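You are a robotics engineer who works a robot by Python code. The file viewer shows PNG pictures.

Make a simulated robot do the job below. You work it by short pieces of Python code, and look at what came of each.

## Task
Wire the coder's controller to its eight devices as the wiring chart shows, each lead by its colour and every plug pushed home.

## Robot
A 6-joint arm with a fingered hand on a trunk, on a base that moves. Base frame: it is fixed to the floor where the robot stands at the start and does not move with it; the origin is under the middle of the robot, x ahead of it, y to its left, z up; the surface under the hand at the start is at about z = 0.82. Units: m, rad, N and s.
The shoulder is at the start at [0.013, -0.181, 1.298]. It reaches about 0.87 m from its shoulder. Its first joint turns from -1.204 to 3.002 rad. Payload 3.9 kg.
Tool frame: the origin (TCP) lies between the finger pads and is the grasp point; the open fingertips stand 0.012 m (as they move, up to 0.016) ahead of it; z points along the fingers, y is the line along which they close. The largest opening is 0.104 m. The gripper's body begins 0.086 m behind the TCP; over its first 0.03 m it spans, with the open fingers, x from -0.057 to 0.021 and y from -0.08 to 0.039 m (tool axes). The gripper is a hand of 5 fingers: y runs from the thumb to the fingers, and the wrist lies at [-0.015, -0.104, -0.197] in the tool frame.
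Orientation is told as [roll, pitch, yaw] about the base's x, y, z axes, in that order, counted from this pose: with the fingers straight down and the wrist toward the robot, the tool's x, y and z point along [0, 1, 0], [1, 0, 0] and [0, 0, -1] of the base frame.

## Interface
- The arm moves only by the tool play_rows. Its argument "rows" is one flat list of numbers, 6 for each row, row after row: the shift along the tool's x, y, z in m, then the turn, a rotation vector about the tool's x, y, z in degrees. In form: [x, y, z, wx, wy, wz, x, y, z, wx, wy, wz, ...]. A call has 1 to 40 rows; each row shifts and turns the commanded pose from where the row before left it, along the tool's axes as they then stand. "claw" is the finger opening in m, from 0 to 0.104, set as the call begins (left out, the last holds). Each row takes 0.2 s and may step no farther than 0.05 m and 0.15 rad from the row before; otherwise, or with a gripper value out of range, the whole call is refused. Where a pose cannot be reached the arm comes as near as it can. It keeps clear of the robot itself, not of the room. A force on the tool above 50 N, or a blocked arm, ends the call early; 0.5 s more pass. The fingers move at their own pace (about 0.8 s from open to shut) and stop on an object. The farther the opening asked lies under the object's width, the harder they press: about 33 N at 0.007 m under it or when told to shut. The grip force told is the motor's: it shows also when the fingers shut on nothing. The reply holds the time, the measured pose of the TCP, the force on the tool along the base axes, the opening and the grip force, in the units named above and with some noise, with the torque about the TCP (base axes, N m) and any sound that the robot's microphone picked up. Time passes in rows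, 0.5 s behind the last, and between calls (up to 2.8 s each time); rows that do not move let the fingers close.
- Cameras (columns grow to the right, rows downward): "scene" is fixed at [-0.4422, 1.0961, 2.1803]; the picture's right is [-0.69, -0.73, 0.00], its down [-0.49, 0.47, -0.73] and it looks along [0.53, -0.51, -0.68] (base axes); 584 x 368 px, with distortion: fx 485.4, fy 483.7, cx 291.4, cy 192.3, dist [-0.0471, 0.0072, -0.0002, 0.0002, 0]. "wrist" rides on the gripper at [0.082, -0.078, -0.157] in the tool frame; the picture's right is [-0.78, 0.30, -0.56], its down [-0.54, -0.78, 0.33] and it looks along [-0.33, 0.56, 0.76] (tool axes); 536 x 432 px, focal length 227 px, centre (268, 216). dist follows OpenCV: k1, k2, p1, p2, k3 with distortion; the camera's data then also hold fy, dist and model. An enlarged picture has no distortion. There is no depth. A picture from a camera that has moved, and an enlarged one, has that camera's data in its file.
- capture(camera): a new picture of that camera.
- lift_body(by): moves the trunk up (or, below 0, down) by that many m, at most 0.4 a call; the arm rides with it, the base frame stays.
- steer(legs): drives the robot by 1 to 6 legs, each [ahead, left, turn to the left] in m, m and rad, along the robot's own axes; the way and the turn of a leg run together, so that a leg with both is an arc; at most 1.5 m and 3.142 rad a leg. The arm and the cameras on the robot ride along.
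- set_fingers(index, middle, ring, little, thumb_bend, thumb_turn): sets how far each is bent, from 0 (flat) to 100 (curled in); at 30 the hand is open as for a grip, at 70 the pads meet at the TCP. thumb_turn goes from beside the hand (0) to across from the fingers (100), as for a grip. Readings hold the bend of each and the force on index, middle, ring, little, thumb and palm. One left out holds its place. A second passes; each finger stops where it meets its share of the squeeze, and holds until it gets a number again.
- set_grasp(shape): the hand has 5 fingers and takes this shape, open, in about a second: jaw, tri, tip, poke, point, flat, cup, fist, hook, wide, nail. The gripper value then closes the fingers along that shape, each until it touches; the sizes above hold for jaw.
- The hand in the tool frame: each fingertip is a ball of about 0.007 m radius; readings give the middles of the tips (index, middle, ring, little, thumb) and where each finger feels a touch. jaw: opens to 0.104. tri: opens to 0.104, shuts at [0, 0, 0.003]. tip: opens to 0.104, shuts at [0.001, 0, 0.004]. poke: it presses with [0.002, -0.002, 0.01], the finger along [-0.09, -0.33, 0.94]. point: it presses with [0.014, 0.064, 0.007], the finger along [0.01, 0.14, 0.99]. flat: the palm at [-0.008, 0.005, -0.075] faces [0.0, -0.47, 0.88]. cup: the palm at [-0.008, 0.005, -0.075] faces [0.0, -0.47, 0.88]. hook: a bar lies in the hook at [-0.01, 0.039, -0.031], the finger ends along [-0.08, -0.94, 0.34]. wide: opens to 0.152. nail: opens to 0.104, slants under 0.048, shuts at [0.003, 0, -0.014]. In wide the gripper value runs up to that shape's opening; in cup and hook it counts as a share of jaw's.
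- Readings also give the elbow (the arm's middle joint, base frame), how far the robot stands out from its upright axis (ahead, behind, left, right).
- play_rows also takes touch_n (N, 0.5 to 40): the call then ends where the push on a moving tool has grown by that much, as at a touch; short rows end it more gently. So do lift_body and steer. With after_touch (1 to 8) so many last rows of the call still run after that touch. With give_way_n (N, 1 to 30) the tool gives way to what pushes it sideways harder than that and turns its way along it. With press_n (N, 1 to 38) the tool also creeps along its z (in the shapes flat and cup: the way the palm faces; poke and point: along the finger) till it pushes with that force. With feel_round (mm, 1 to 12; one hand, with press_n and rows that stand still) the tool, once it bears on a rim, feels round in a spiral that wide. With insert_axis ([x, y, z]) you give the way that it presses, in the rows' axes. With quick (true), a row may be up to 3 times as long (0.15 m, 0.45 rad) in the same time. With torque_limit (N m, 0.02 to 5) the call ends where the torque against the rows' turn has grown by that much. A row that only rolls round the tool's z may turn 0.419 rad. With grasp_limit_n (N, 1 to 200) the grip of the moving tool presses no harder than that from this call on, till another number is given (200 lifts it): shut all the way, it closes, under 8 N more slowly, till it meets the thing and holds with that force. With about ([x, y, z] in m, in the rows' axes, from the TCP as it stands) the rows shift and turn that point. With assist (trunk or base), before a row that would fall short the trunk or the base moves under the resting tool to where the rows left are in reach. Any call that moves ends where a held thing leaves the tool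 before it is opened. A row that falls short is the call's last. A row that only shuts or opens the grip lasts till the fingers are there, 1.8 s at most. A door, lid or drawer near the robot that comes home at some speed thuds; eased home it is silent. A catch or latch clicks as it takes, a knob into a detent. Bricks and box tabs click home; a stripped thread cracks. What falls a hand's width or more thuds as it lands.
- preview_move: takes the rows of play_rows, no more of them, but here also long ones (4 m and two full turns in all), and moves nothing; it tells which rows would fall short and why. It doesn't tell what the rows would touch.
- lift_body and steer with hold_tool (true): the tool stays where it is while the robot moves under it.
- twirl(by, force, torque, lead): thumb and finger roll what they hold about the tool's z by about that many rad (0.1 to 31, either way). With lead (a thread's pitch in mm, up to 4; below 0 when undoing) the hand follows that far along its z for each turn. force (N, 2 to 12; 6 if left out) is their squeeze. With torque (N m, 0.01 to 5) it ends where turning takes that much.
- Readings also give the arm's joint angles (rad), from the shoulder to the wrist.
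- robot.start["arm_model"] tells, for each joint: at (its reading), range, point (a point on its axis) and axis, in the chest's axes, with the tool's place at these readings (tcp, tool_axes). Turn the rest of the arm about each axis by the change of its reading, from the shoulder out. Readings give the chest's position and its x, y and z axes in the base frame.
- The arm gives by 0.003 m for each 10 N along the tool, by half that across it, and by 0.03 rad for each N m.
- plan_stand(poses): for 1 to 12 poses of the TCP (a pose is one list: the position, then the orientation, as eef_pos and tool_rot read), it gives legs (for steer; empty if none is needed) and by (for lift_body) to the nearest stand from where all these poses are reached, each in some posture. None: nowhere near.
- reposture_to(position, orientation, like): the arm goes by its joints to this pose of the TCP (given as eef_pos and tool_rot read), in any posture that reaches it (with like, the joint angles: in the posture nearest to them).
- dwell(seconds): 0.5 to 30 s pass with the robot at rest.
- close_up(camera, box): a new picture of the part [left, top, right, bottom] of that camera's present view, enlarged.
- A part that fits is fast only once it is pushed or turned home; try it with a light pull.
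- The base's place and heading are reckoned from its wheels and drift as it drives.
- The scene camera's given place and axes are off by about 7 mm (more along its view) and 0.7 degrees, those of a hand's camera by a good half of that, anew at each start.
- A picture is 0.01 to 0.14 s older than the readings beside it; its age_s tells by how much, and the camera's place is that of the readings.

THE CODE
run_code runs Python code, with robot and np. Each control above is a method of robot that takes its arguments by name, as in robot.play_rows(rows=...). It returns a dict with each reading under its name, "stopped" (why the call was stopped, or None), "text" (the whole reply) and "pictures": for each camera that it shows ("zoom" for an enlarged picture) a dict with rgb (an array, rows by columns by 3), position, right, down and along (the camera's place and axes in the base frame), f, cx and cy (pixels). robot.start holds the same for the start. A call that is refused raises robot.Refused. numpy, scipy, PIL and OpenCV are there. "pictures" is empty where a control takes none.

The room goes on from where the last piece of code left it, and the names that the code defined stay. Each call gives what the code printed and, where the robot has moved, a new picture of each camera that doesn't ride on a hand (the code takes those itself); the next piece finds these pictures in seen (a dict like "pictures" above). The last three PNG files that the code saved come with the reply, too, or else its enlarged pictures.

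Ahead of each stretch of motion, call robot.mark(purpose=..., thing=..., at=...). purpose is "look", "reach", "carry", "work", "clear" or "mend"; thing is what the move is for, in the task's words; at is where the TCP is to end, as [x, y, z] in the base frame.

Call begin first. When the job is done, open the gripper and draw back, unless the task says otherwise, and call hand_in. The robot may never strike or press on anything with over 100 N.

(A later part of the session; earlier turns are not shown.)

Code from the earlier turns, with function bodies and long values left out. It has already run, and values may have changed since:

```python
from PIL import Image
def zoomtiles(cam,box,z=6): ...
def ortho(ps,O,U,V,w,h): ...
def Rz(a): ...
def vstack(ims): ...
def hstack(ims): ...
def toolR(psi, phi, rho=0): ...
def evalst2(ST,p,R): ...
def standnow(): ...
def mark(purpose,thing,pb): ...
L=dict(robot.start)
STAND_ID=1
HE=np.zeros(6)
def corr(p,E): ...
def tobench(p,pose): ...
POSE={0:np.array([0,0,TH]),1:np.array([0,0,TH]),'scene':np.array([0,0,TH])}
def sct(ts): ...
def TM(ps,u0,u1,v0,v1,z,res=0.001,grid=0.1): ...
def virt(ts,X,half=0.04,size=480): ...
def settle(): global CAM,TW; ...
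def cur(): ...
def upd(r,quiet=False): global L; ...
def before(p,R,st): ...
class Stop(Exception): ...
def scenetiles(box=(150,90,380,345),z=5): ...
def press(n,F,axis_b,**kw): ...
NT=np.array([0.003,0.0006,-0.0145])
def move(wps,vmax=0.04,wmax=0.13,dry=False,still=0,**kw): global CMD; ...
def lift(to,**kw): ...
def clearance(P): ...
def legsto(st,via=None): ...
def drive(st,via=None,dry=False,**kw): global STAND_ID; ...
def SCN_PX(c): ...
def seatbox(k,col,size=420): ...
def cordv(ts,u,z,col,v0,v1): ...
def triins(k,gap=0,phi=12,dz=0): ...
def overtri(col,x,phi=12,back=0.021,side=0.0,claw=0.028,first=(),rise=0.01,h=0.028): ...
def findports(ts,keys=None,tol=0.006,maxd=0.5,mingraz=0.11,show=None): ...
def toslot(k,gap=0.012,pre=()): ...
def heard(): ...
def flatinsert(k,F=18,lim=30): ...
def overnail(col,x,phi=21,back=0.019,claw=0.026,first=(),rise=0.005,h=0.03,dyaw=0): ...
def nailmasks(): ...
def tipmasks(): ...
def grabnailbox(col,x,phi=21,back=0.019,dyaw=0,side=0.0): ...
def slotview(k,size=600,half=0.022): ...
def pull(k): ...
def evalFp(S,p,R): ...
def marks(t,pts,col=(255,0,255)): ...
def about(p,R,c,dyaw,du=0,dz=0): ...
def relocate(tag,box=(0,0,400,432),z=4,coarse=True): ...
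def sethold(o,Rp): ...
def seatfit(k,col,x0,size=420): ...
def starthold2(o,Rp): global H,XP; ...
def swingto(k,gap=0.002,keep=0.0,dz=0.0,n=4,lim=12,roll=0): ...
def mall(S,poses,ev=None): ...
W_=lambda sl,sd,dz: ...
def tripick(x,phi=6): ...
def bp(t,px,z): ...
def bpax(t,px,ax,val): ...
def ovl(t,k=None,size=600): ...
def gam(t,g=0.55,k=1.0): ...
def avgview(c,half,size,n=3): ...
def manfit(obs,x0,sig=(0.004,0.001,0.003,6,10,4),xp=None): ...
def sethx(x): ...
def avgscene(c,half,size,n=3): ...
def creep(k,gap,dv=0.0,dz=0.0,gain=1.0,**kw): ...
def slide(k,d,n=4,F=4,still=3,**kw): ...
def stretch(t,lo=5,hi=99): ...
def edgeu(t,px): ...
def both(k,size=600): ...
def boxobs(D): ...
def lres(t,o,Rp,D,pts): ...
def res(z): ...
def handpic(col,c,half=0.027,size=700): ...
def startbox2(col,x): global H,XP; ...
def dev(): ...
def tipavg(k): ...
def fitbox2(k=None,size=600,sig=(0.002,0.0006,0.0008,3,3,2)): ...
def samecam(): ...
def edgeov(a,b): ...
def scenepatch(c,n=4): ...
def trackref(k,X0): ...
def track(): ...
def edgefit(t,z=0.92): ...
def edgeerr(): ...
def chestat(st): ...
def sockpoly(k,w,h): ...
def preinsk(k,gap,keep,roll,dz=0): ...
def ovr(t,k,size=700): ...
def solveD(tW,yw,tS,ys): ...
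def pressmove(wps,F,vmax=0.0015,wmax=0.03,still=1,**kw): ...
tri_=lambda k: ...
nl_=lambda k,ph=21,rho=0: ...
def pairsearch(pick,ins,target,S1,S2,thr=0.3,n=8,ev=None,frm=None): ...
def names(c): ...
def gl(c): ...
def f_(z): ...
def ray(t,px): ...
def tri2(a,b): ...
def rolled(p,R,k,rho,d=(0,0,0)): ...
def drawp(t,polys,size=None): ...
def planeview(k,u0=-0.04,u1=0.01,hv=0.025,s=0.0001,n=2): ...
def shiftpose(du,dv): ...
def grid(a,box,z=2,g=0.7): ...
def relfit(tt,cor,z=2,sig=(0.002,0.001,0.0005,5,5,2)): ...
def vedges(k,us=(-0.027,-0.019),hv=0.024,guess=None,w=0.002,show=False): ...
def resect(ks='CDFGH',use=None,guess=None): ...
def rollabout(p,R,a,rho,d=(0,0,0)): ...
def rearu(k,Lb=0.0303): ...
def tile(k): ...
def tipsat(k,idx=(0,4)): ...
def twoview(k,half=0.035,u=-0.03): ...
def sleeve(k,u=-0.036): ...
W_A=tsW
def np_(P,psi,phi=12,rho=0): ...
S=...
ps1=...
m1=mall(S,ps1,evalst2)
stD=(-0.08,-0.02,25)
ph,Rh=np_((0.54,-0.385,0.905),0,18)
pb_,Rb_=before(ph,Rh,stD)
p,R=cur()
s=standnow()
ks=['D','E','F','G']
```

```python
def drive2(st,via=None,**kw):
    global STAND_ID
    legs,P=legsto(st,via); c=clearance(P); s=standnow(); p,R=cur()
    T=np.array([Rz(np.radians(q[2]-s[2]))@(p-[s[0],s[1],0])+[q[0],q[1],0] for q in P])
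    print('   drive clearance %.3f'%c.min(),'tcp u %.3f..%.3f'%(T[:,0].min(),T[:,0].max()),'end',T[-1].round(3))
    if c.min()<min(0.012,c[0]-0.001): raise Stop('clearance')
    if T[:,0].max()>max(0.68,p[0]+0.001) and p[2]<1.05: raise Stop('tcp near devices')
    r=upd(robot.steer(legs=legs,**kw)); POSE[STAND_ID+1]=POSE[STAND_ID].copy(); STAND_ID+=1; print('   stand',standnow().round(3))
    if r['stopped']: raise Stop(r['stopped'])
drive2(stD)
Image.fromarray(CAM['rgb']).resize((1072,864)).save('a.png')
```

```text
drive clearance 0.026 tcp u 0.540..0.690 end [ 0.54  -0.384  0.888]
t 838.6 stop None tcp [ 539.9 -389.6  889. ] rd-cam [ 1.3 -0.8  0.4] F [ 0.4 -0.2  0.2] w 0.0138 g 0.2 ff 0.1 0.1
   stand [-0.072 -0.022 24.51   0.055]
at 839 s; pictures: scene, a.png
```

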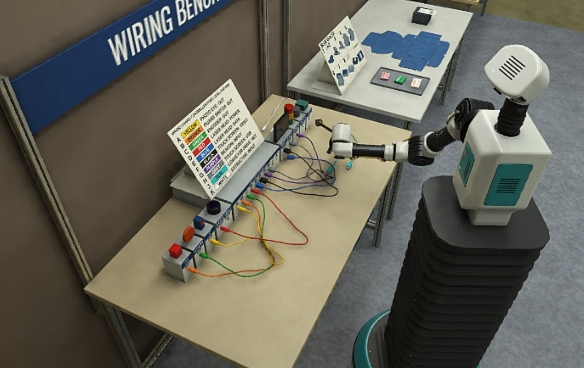

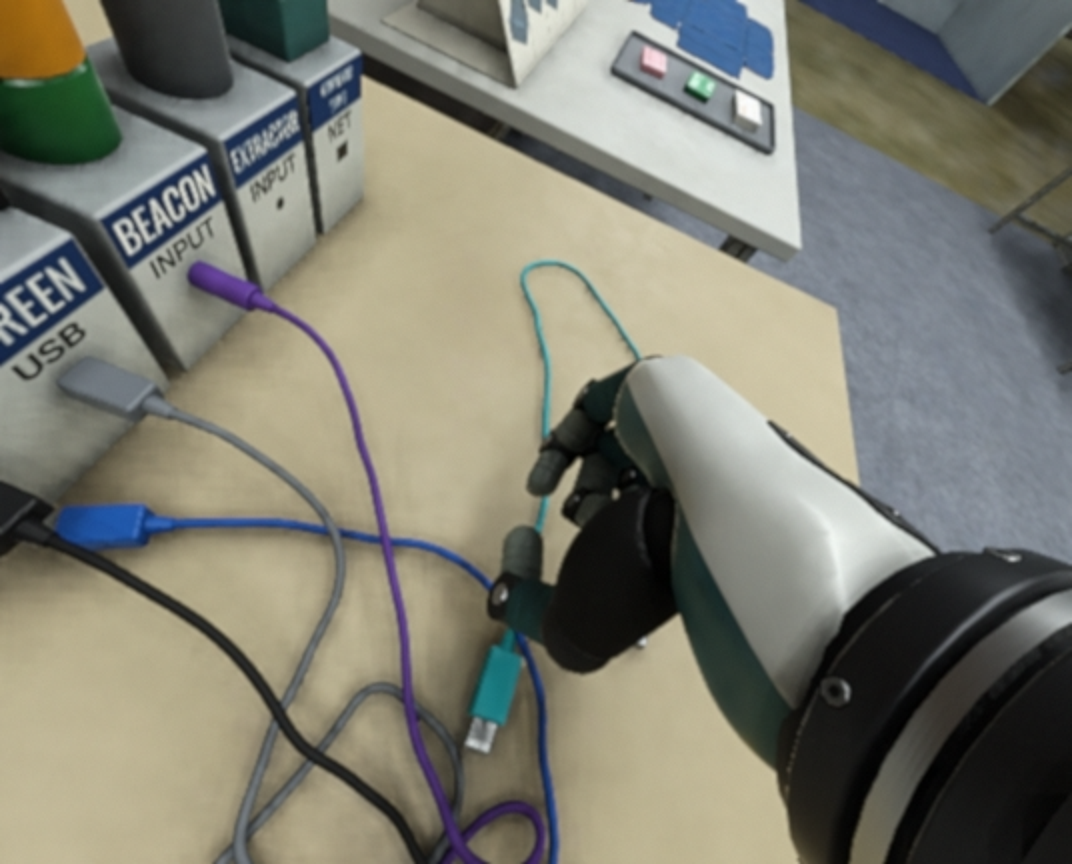

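```python
v=relocate('atD',box=(0,0,400,432)); settle(); print(cur()[0])
W_B=[tobench(corr(q_,HE),POSE[STAND_ID]) for q_ in zoomtiles('wrist',(100,120,380,432),5)]
S_B=scenetiles(box=(250,110,380,215),z=5)
im1=TM(W_B,0.42,0.72,-0.50,-0.20,0.83,res=0.0004,grid=0.05); im2=TM(S_B,0.42,0.72,-0.50,-0.20,0.83,res=0.0004,grid=0.05)
hstack([Image.fromarray(np.array(im1)),Image.fromarray(np.array(im2))]).save('a.png'); print(W_B[0]['position'],W_A[0]['position'],S_B[0]['position'])
```

```text
coarse score 2.0 of 3: yaw 0.0 du -1 dv -1
located; shift mm [0.  0.1] yaw 0.00 stand [-0.073 -0.023 24.515  0.055] resid dv,dz {'extr': (0.0, -0.0), 'conv': (-0.0, 0.0)}
[ 0.539 -0.39   0.889]
[ 0.567 -0.315  1.071] [ 0.709 -0.054  1.074] [-0.021  1.19   2.181]
at 839 s; pictures: a.png
```

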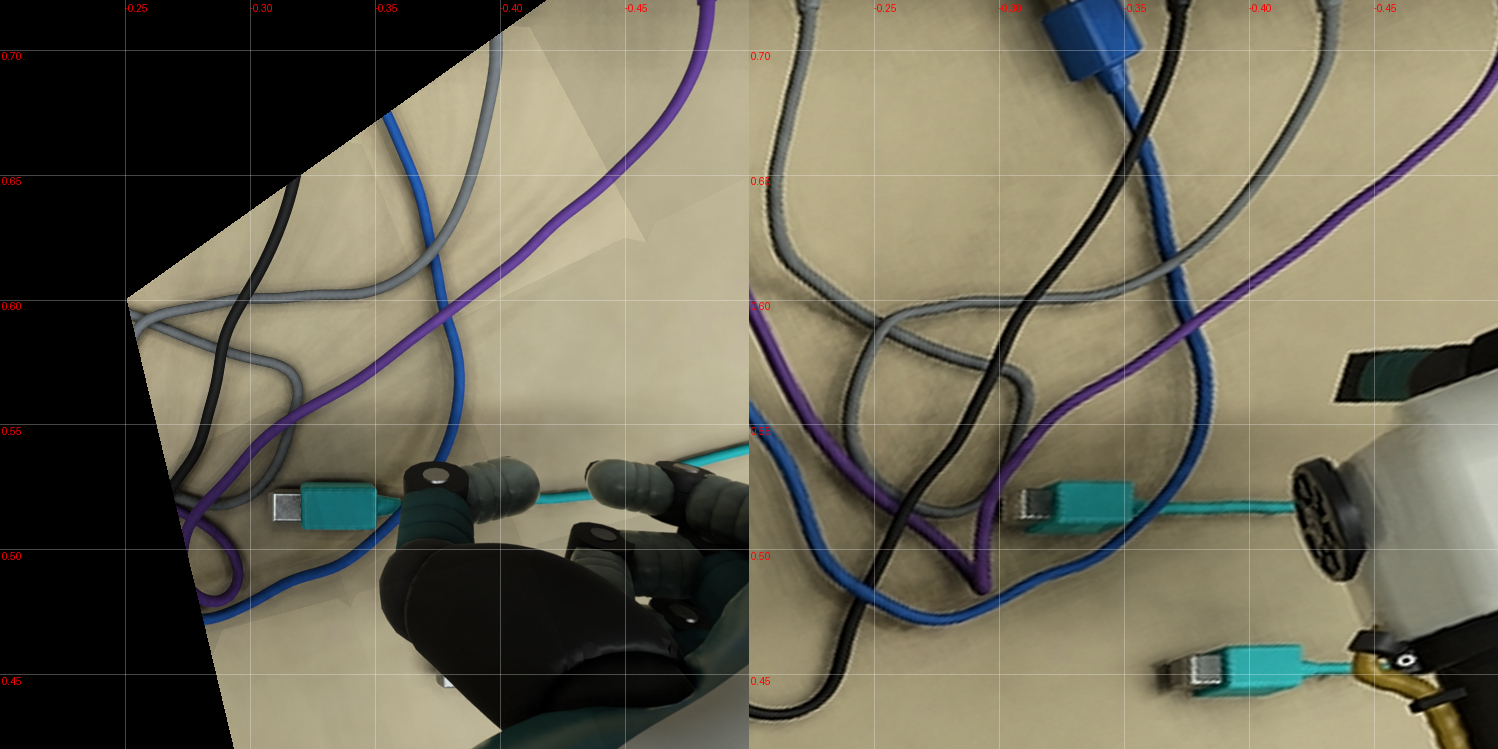

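```python
t1=avgscene(np.array([0.49,-0.24,0.83]),0.06,700,n=3)
hstack([Image.fromarray(t1['rgb']),Image.fromarray(virt(W_A,np.array([0.485,-0.245,0.83]),0.05,700)['rgb'])]).save('a.png')
# height of the blue cord from two views
def cordpts(ts,col,us,vr,z):
    out=[]
    for u in us:
        im=ortho(ts,np.array([u,vr[0],z]),np.array([0,0.0002,0]),np.array([0.0002,0,0]),int((vr[1]-vr[0])/0.0002),3).astype(float).mean(0)
        q=np.clip(im[:,2]-im[:,0]-10,0,None) if col=='blue' else None
        out.append(vr[0]+0.0002*(q@np.arange(len(q)))/max(q.sum(),1e-9))
    return np.array(out)
us=[0.54,0.55,0.56,0.57]
for z in (0.822,0.826,0.83): print(z,(cordpts(W_B,'blue',us,(-0.40,-0.372),z)*1000).round(1),(cordpts(S_B,'blue',us,(-0.40,-0.37),z)*1000).round(1))
```

```text
0.822 [-380.5 -383.8 -385.7 -386.1] [-386.  -389.9 -391.7 -392.1]
0.826 [-379.3 -382.6 -384.5 -384.9] [-382.2 -385.6 -387.2 -387.4]
0.83 [-378.  -381.4 -383.4 -383.8] [-378.2 -381.4 -382.8 -382.4]
at 839 s; pictures: a.png
```

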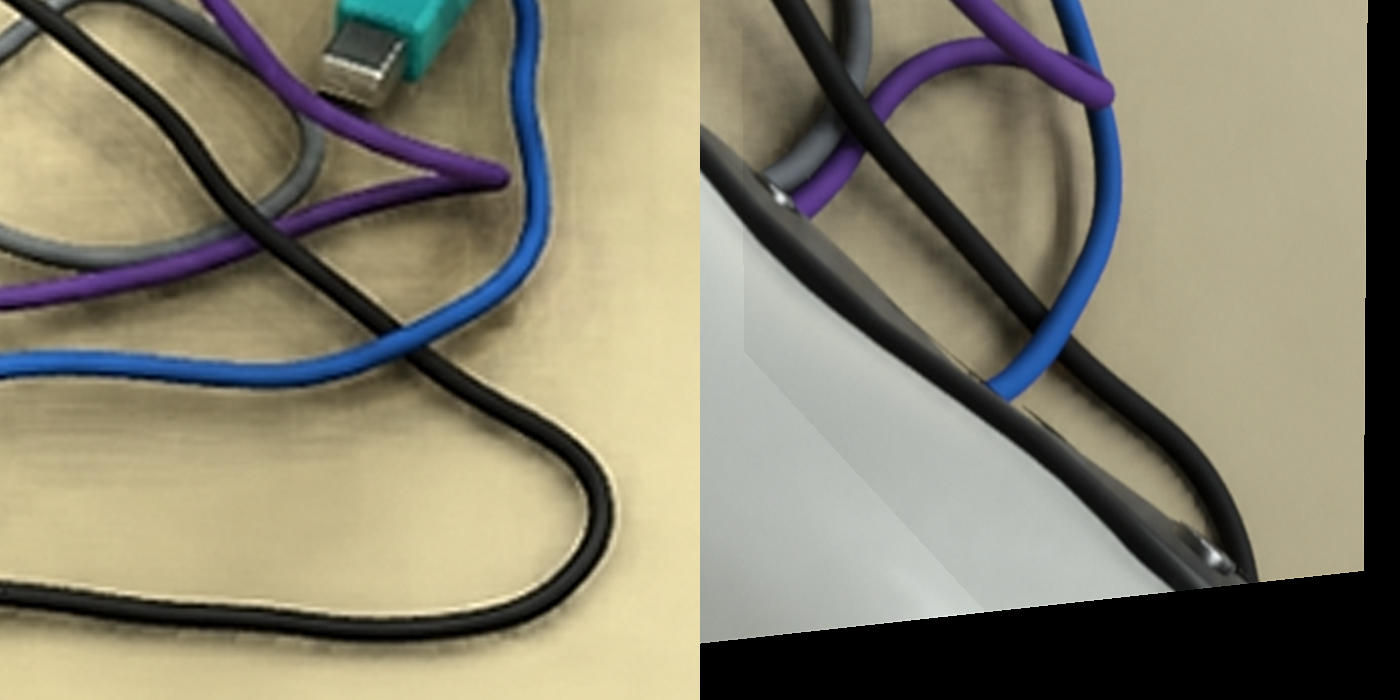

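```python
pg,Rg=np_((0.556,-0.3828,0.829),-6,16); mark('mend','blue lead, its free end under the other cords',pg)
move([(pg+[-0.002,0,0.03],Rg,0.02),(pg+[0,0,0.016],Rg,0.008)],claw=0.0125,still=1); settle()
p,R=cur(); tp=[p+R@np.array(L['fingertips'][i]) for i in (0,4)]; print(np.round(tp,4))
c=np.array([0.556,-0.383,0.8295]); t=avgview(c,0.035,700,n=1)
drawp(t,[([[0.54,-0.378,0.8295],[0.55,-0.3814,0.8295],[0.56,-0.3834,0.8295],[0.57,-0.3838,0.8295]],(255,0,255)),([[*tp[0][:2],0.8295],[*tp[1][:2],0.8295]],(255,255,0))]).save('a.png')
```

```text
t 840.3 stop None tcp [ 557.5 -381.4  830. ] rd-cam [ 0.4 -2.4  0.9] F [ 0.4 -0.9 -0.6] w 0.013 g 0.0 ff 0.0 0.0
    miss mm [ 0.4  0.9 -0.2] deg [-0.08  0.13  0.34] margin 0.59
[[ 0.556 -0.394  0.843]
 [ 0.558 -0.367  0.846]]
at 840 s; pictures: scene, a.png
```

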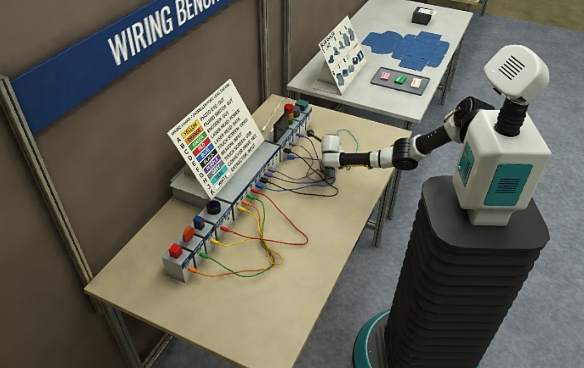

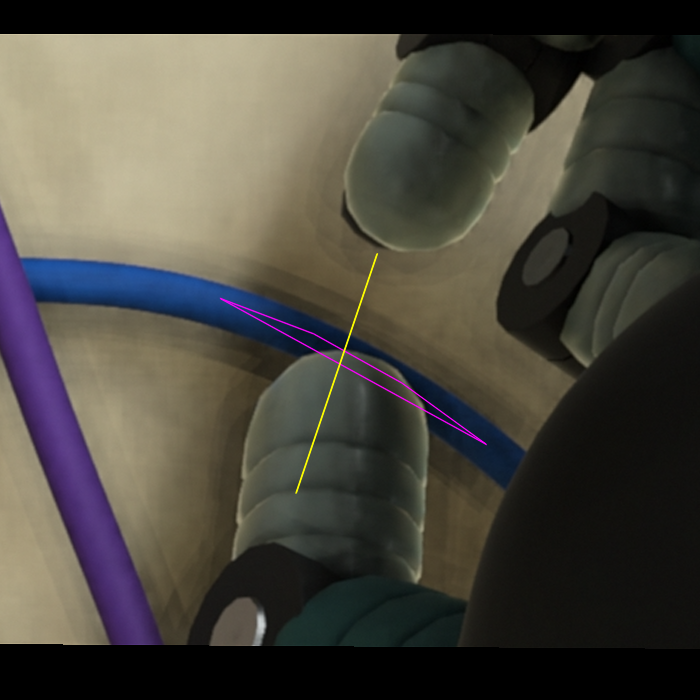

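```python
p,R=cur()
move([(p+[0,-0.0025,-0.007],R,0.007),(p+[0,-0.0025,-0.0155],R,0.004)])
upd(robot.play_rows(rows=[0.]*6*2,claw=0.0,grasp_limit_n=12)); p,R=cur(); print(np.round([p+R@np.array(L['fingertips'][i]) for i in (0,4)],4))
t=avgview(c,0.035,700,n=1); hstack([Image.fromarray(t['rgb']),Image.fromarray(avgscene(c,0.06,700,n=1)['rgb'])]).save('a.png')
```

```text
t 842.2 stop None tcp [ 556.6 -383.3  815.3] rd-cam [ 1.5 -2.4  0.6] F [-0.4  0.3 -0.4] w 0.013 g 0.1 ff 0.0 0.0
    miss mm [-0.9  0.6  0.8] deg [ 0.04  0.02 -0.04] margin 0.65
t 843.5 stop None tcp [ 556.6 -383.4  815.4] rd-cam [ 1.6 -2.4  0.7] F [ 0.1 -0.3  0. ] w 0.0001 g 12.0 ff 0.0 0.0
    ['mean force: [0.05, 0.15, -0.09]']
[[ 0.558 -0.388  0.829]
 [ 0.556 -0.374  0.829]]
at 844 s; pictures: scene, a.png
```

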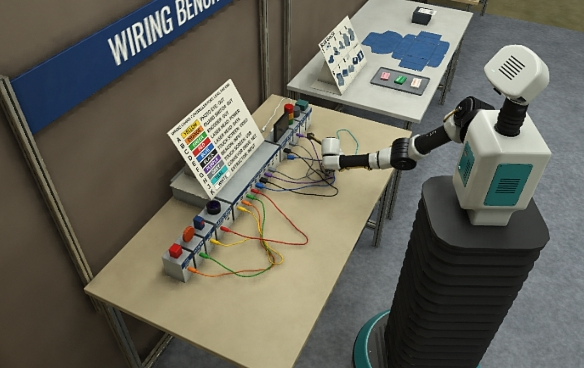

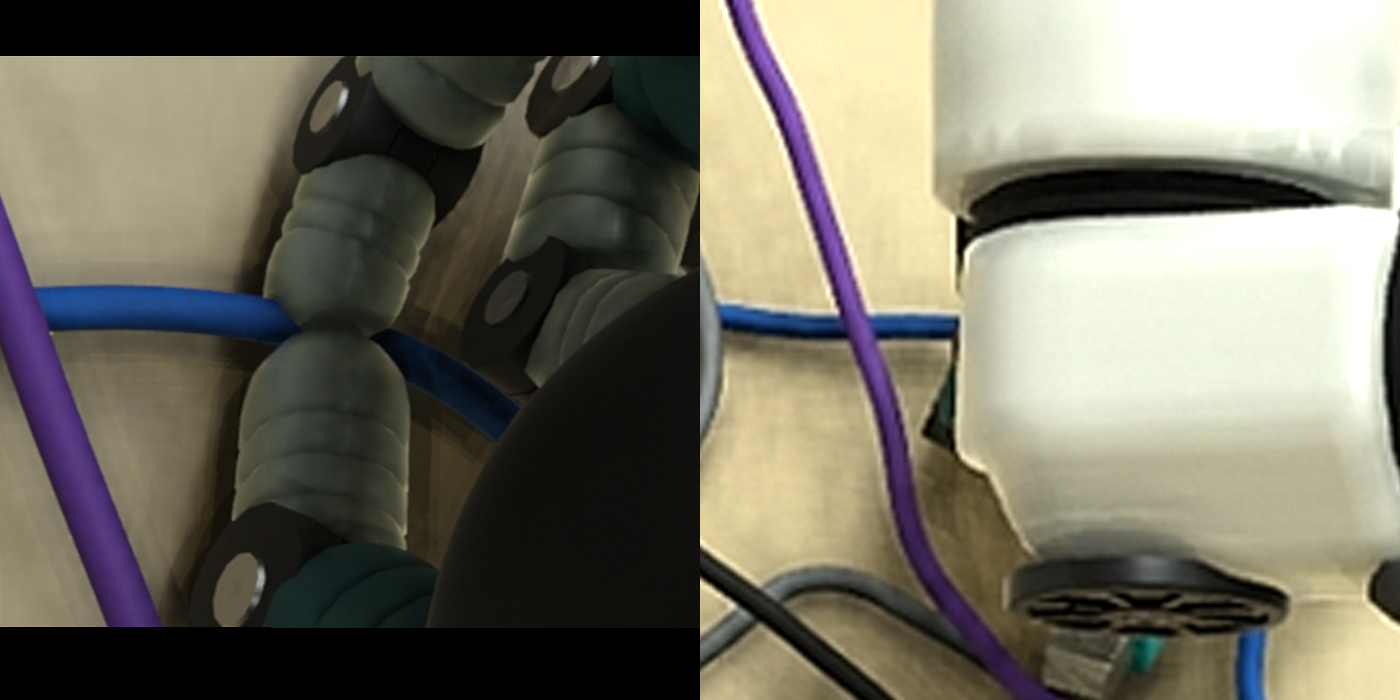

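```python
p,R=cur(); print(bp(t,(150,310),0.8225),bp(t,(450,385),0.8225))
Rg2=toolR(-6,8); a=p+R@NT
move([(a+[0,-0.0012,0]-Rg2@NT,Rg2)],wmax=0.08,claw=0.0115)
press(4,3,[0,0,-1])
p,R=cur(); print(np.round([p+R@np.array(L['fingertips'][i]) for i in (0,4)],4))
press(5,3,[0,0,-1],claw=0.0,grasp_limit_n=6); p,R=cur(); print(np.round([p+R@np.array(L['fingertips'][i]) for i in (0,4)],4))
t=avgview(c,0.035,700,n=1); hstack([Image.fromarray(gam(t,0.7)['rgb']),Image.fromarray(avgscene(c,0.06,700,n=1)['rgb'])]).save('a.png')
```

```text
[ 0.575 -0.383  0.823] [ 0.543 -0.386  0.823]
t 845.0 stop None tcp [ 556.1 -384.3  814.9] rd-cam [ 0.7 -2.4 -0.3] F [-0.7 -0.2  0.7] w 0.0121 g 0.0 ff 0.1 0.0
    miss mm [ 1.5  0.1 -0.5] deg [ 0.11 -0.07 -0.17] margin 0.45
t 846.2 stop None tcp [ 555.8 -385.2  812.3] rd-cam [ 0.5 -2.4  0.6] F [-1.  -1.2  4.6] w 0.0121 g 0.1 ff 3.2 0.7
    ['mean force: [0.07, -0.53, 1.99]', 'touch: [[0.002, 0.0124, -0.0065], -, -, -, [-0.0019, -0.0116, -0.0081]]']
[[ 0.555 -0.398  0.826]
 [ 0.557 -0.372  0.828]]
t 847.8 stop None tcp [ 554.4 -384.5  813.4] rd-cam [ 1.6 -2.7 -0.4] F [-1.  -0.3  2.8] w 0.0006 g 6.2 ff 1.7 0.7
    ['mean force: [-0.07, -0.57, 3.44]', 'touch: [[0.0024, 0.0066, -0.0077], -, -, -, [-0.0014, -0.0042, -0.0078]]']
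[[ 0.556 -0.391  0.828]
 [ 0.557 -0.375  0.829]]
at 848 s; pictures: scene, a.png
```

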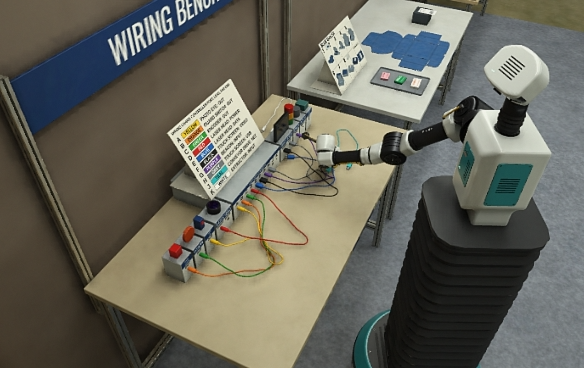

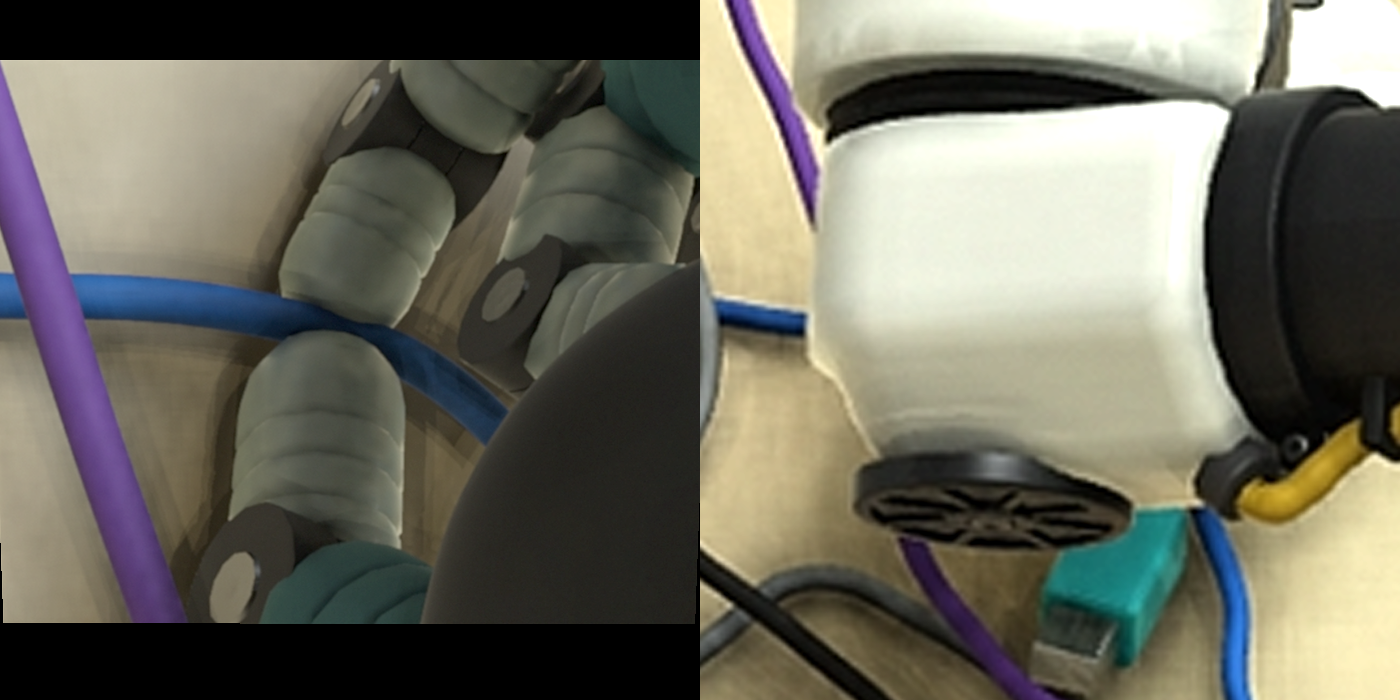

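```python
press(2,3,[0,0,-1],claw=0.0,grasp_limit_n=14)
p,R=cur(); move([(p+[-0.002,0,0.006],R,0.004),(p+[-0.008,0,0.016],R,0.006)]); settle(); p,R=cur(); c=p+R@NT
t=avgview(c,0.035,700,n=1); hstack([Image.fromarray(gam(t,0.7)['rgb']),Image.fromarray(avgscene(c,0.1,700,n=1)['rgb'])]).save('a.png')
```

```text
t 848.6 stop None tcp [ 554.4 -384.3  813. ] rd-cam [ 1.6 -2.6 -2.1] F [-0.4 -0.3  0.5] w 0.0004 g 13.9 ff 0.1 0.7
    ['mean force: [-0.19, -0.13, 1.15]', 'touch: [-, -, -, -, [-0.001, -0.003, -0.0081]]']
t 850.2 stop None tcp [ 546.4 -386.   826.6] rd-cam [ 2.4 -1.6  0.8] F [0.1 0.2 0.1] w 0.0 g 6.7 ff 0.0 0.0
    miss mm [ 0.1 -1.7 -2.4] deg [-0.03 -0.12  0.12] margin 0.48
at 850 s; pictures: scene, a.png
```

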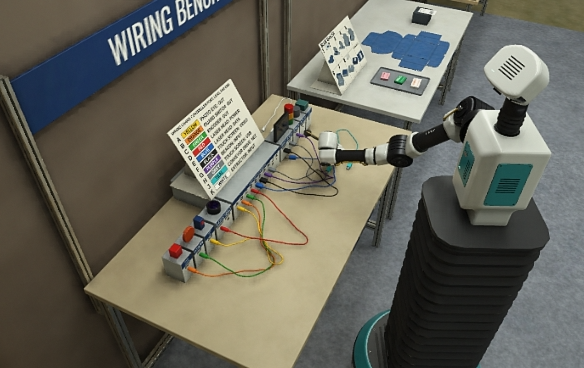

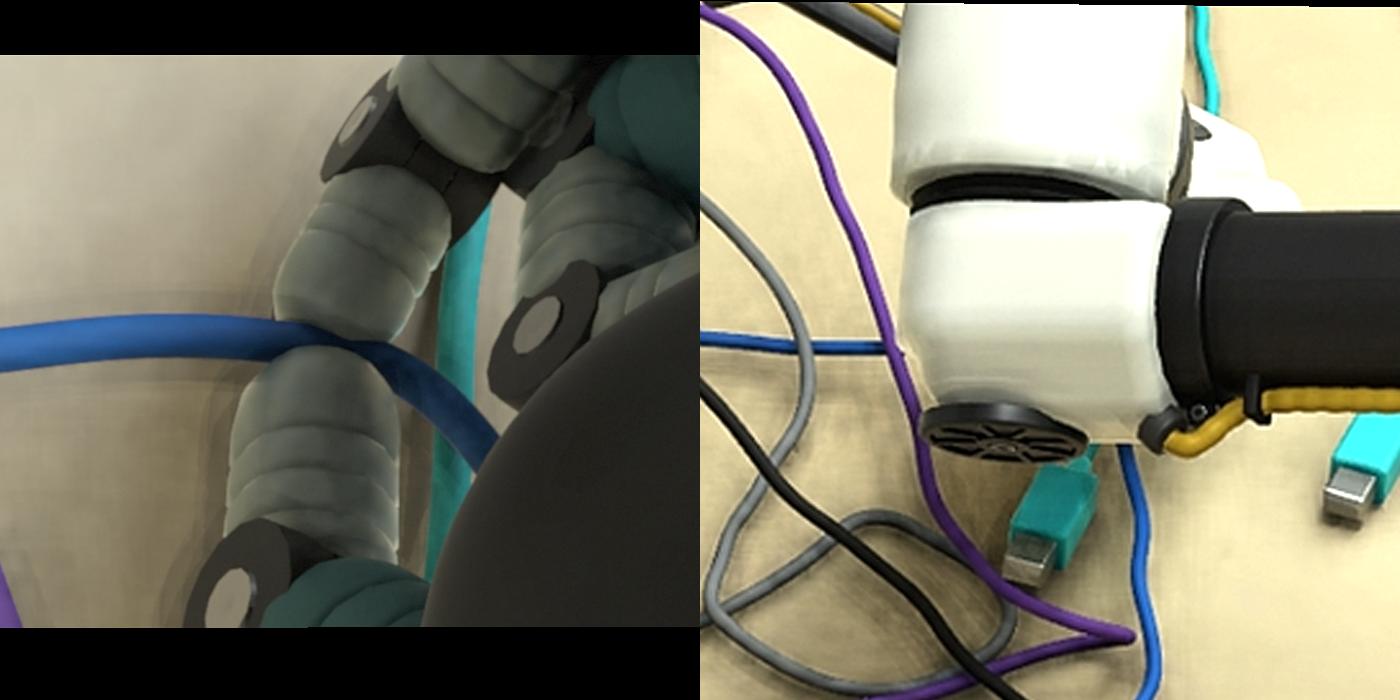

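```python
move([np_((0.50,-0.392,0.856),-4,14)+(0.008,),np_((0.43,-0.385,0.872),0,24)+(0.008,)],touch_n=3); settle()
hstack([Image.fromarray(CAM['rgb']).resize((868,700)),Image.fromarray(avgscene(np.array([0.57,-0.35,0.84]),0.17,700,n=1)['rgb'])]).save('a.png')
```

```text
t 856.2 stop None tcp [ 433.1 -383.9  858.6] rd-cam [ 1.4 -2.1  0.2] F [-0.4 -0.2 -0.5] w 0.0 g 6.3 ff 0.1 0.1
    miss mm [-0.   0.5  1.1] deg [ 0.3   0.22 -0.2 ] margin 0.56
at 856 s; pictures: scene, a.png
```

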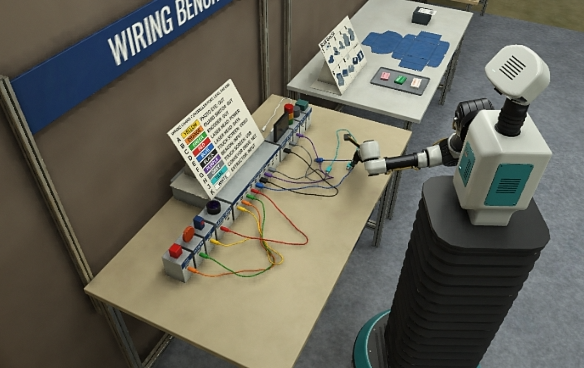

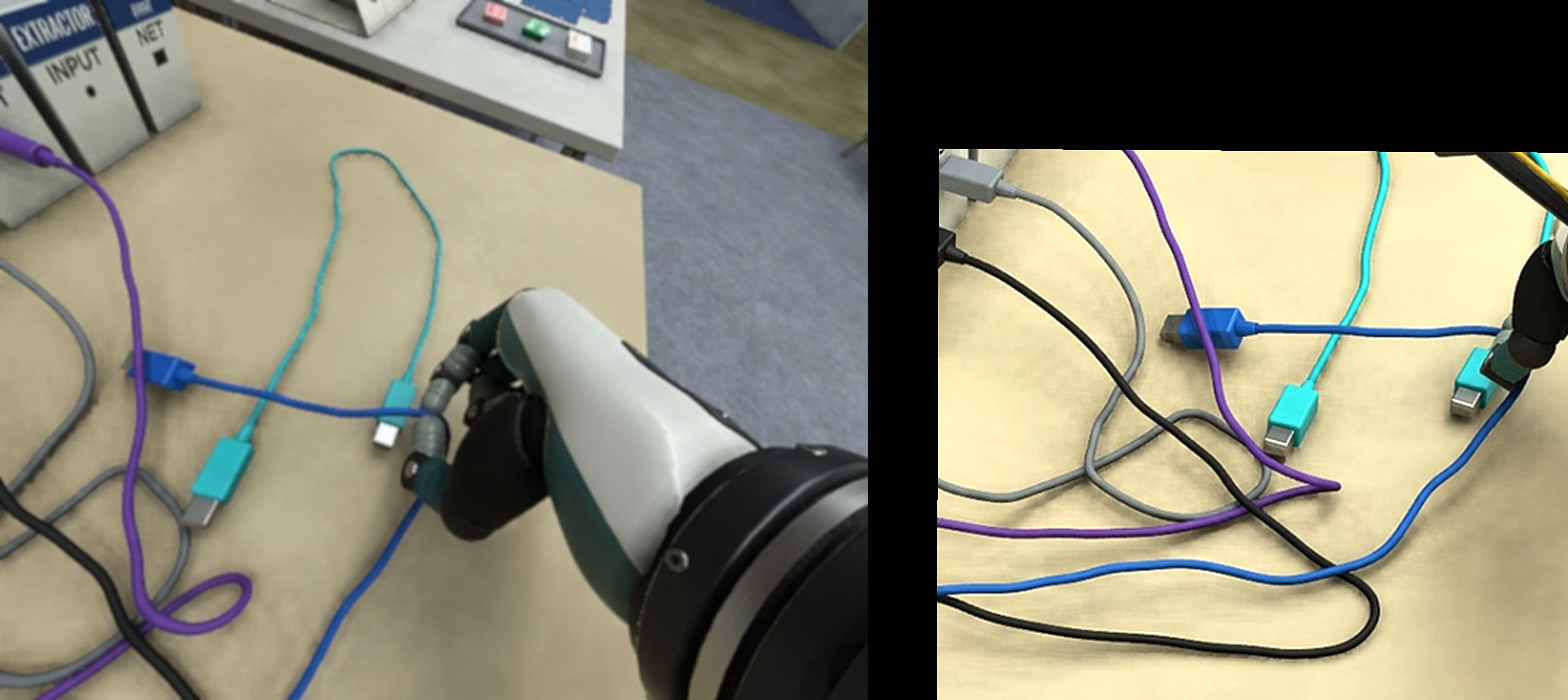

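```python
move([np_((0.385,-0.345,0.888),-3,27)+(0.01,),np_((0.39,-0.325,0.93),-3,32)+(0.012,),np_((0.42,-0.30,1.00),0,38)+(0.014,)],touch_n=3); settle()
q=robot.close_up(camera='scene',box=[280,100,400,200])['pictures']['zoom']
hstack([Image.fromarray(CAM['rgb']).resize((868,700)),Image.fromarray(q['rgb']).resize((868,700))]).save('a.png')
```

```text
t 864.3 stop None tcp [ 425.4 -297.4  985. ] rd-cam [ 2.1 -4.   1.2] F [ 0.6 -0.5  0.1] w 0.0 g 6.0 ff 0.0 0.0
    miss mm [-1.2  2.  -1.7] deg [-0.46  0.04  0.  ] margin 0.36
at 865 s; pictures: scene, a.png
```

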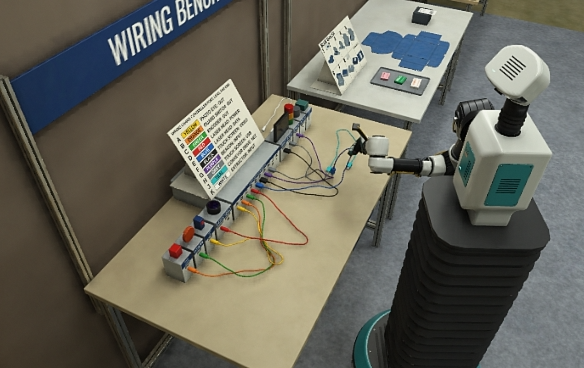

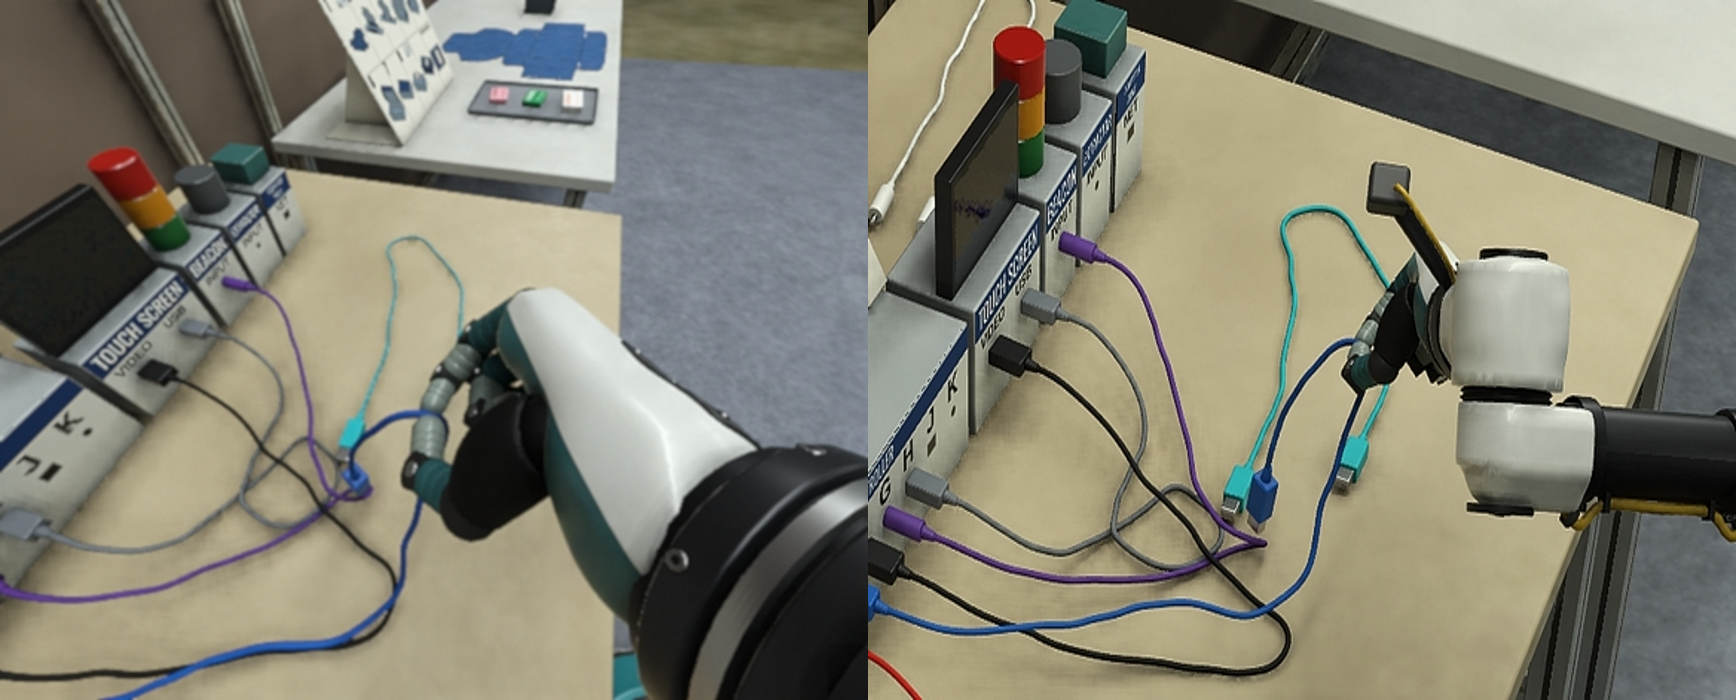

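```python
qs=sct([q])[0]; sh=q['rgb'].shape; pb=tobench(corr(CAM,HE),POSE[STAND_ID])
X,e=tri2(ray(qs,(394*sh[1]/868,500*sh[0]/700)),ray(pb,(356*536/868,480*432/700))); print(X,e)
tW=avgview(X,0.035,700,n=2); tS=avgscene(X,0.045,700,n=3); hstack([Image.fromarray(tW['rgb']),Image.fromarray(tS['rgb'])]).save('a.png'); print(tW['right'],tW['down'])
```

```text
[ 0.486 -0.286  0.869] 0.00015588957980052688
[-0.891 -0.407 -0.2  ] [-0.338  0.889 -0.308]
at 865 s; pictures: a.png
```

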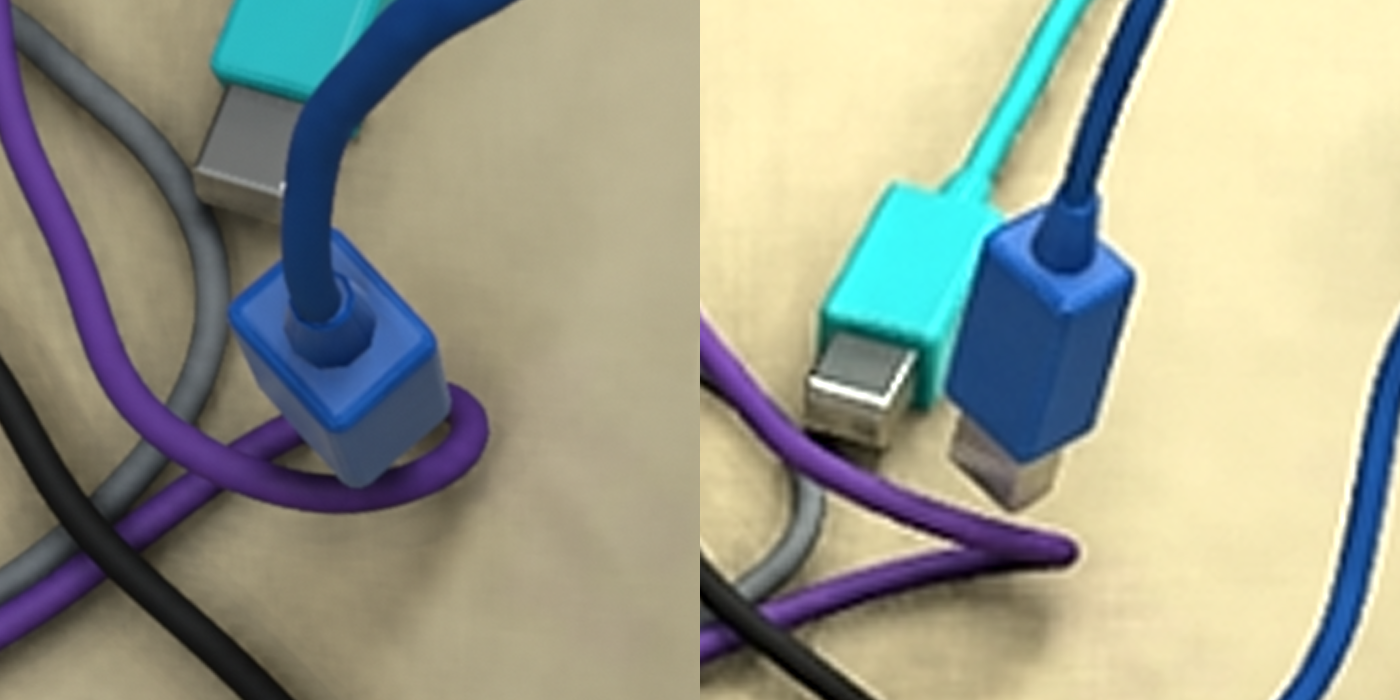

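```python
s=standnow(); S0=[tuple(s)]
for phi,rho in ((42,0),(42,15),(42,25),(50,25),(55,25)):
    print(phi,rho,[float(mall(S0,[np_(P,0,phi,rho)],evalst2)[0].round(2)) for P in ((0.42,-0.30,1.03),(0.42,-0.33,1.03),(0.45,-0.30,1.03))])
S=np.array([(u,v,h,0.055) for u in np.arange(-0.20,0.0,0.02) for v in np.arange(0.15,0.45,0.03) for h in (10,15,20,25,30)])
ps2=[np_((0.44,-0.04,1.0),0,42,20),np_((0.41,-0.05,0.94),5,35,25),np_((0.36,-0.07,0.865),10,22,25),np_((0.50,-0.04,0.827),15,21),np_((0.50,-0.04,0.87),15,21)]
m2=mall(S,ps2,evalst2)
for h in (10,15,20,25,30):
    m=np.where(S[:,2]==h,m2,-2); j=m.argmax(); print(S[j].round(3),m[j].round(2))
```

```text
42 0 [0.33, 0.34, 0.35]
42 15 [0.13, -1.0, 0.26]
42 25 [-1.0, -1.0, -1.0]
50 25 [-1.0, -1.0, -1.0]
55 25 [-1.0, -1.0, -1.0]
[-0.08   0.42  10.     0.055] 0.41
[-0.12   0.36  15.     0.055] 0.43
[-0.14   0.3   20.     0.055] 0.39
[-0.18   0.24  25.     0.055] 0.37
[-0.18   0.21  30.     0.055] 0.35
at 865 s; pictures: none, as the robot has not moved
```

```python
stL=(-0.13,0.30,20)
mark('carry','blue lead, free end',np_((0.36,-0.07,0.865),10,22,25)[0])
move([np_((0.425,-0.305,1.025),0,41)+(0.012,),np_((0.50,-0.315,1.04),4,42,8)+(0.014,)])
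drive2(stL,touch_n=5)
q=robot.close_up(camera='scene',box=[240,130,380,250])['pictures']['zoom']
hstack([Image.fromarray(CAM['rgb']).resize((868,700)),Image.fromarray(q['rgb']).resize((868,700))]).save('a.png')
```

```text
t 867.4 stop None tcp [ 507.4 -311.8 1029. ] rd-cam [ 1.7 -2.9  0.9] F [-0.5  0.7 -0.6] w 0.0 g 6.3 ff 0.1 0.1
    miss mm [0.1 0.3 1.6] deg [ 0.26 -0.21  0.44] margin 0.34
   drive clearance 0.146 tcp u 0.426..0.507 end [ 0.426 -0.034  1.029]
t 874.7 stop None tcp [ 423.7  -42.5 1028.9] rd-cam [ 1.1 -2.6  0.5] F [-0.1  0.6 -0.1] w 0.0 g 6.7 ff 0.0 0.0
   stand [-0.132  0.298 19.759  0.055]
at 875 s; pictures: scene, a.png
```

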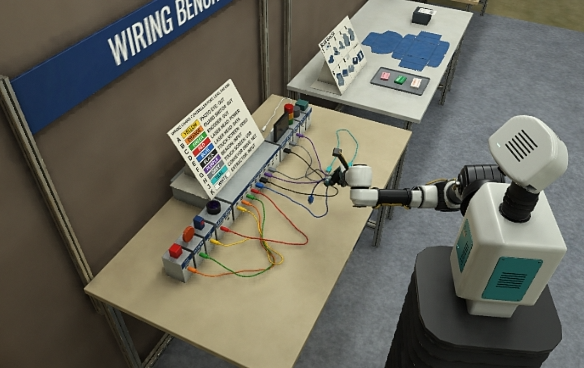

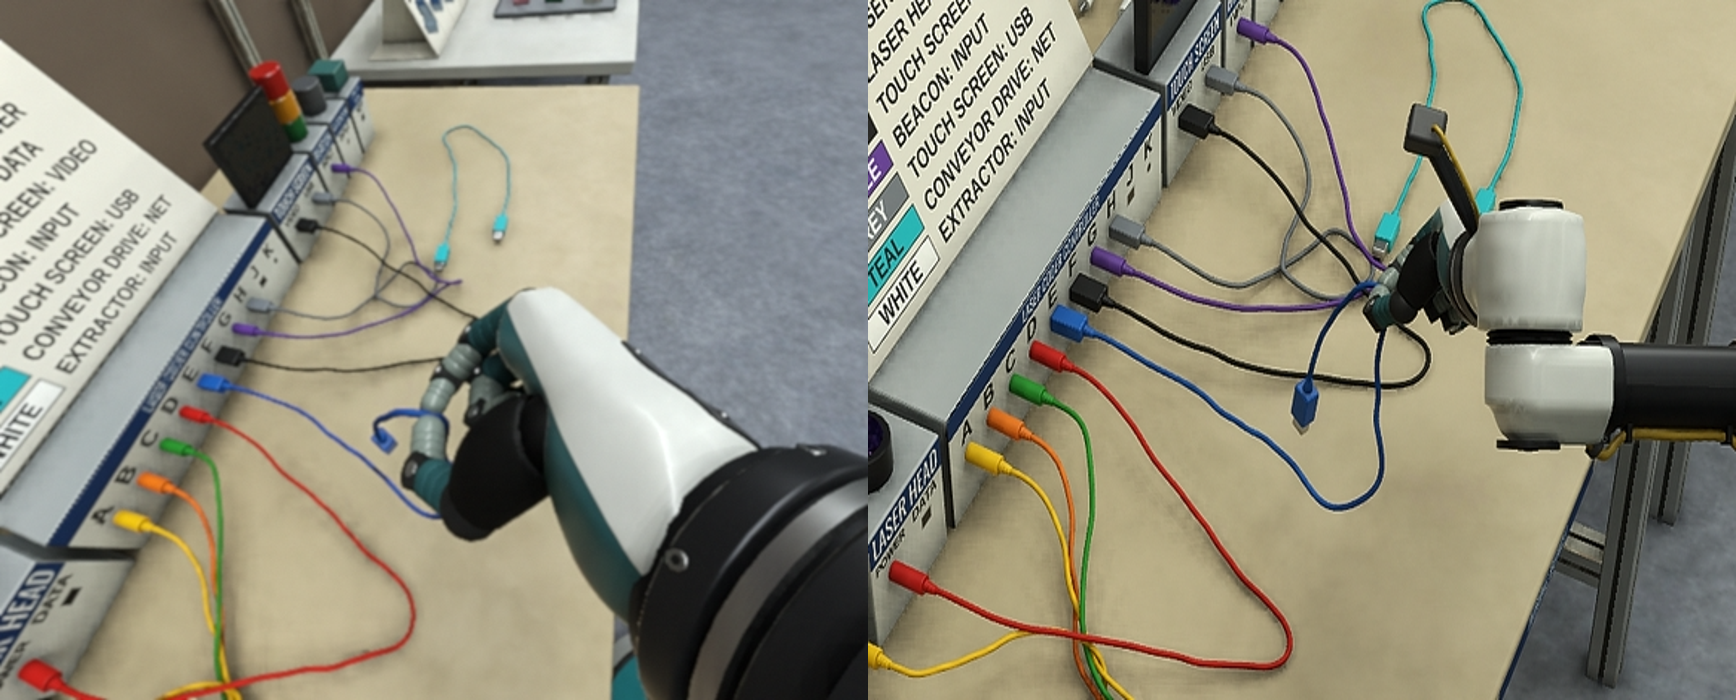

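```python
v=relocate('atL',box=(0,60,300,432)); settle(); print(cur()[0])
q=robot.close_up(camera='scene',box=[240,130,380,250])['pictures']['zoom']; qs=sct([q])[0]; sh=q['rgb'].shape; pb=tobench(corr(CAM,HE),POSE[STAND_ID])
X,e=tri2(ray(qs,(436*sh[1]/868,408*sh[0]/700)),ray(pb,(384*536/868,440*432/700))); print(X,e)
for a_,b_ in (((462,507),(437,518)),): print(tri2(ray(qs,(a_[0]*sh[1]/868,a_[1]*sh[0]/700)),ray(pb,(b_[0]*536/868,b_[1]*432/700))))
for px in ((300,375),(380,428),(420,462),(462,507),(505,480),(512,420)): print(px,bp(qs,(px[0]*sh[1]/868,px[1]*sh[0]/700),0.825))
for px in ((300,385),(380,470),(437,518)): print(px,bp(pb,(px[0]*536/868,px[1]*432/700),0.825))
tW=avgview(X,0.035,700,n=2); tS=avgscene(X,0.045,700,n=3); hstack([Image.fromarray(tW['rgb']),Image.fromarray(tS['rgb'])]).save('a.png'); print(tW['right'],tW['down'])
```

```text
coarse score 2.9 of 3: yaw -0.2 du 2 dv 5
located; shift mm [0. 0.] yaw 0.00 stand [-0.129  0.304 19.559  0.055] resid dv,dz {}
[ 0.425 -0.037  1.029]
[ 0.485 -0.049  0.908] 0.001597462279584072
(array([ 0.434, -0.001,  0.879]), np.float64(0.004150529509239337))
(300, 375) [ 0.64  -0.106  0.825]
(380, 428) [ 0.553 -0.089  0.825]
(420, 462) [ 0.507 -0.074  0.825]
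(462, 507) [ 0.458 -0.051  0.825]
(505, 480) [ 0.435 -0.09   0.825]
(512, 420) [ 0.452 -0.147  0.825]
(300, 385) [ 0.645 -0.106  0.825]
(380, 470) [ 0.51  -0.034  0.825]
(437, 518) [ 0.439 -0.005  0.825]
[-0.911 -0.323 -0.257] [-0.252  0.928 -0.275]
at 875 s; pictures: a.png
```

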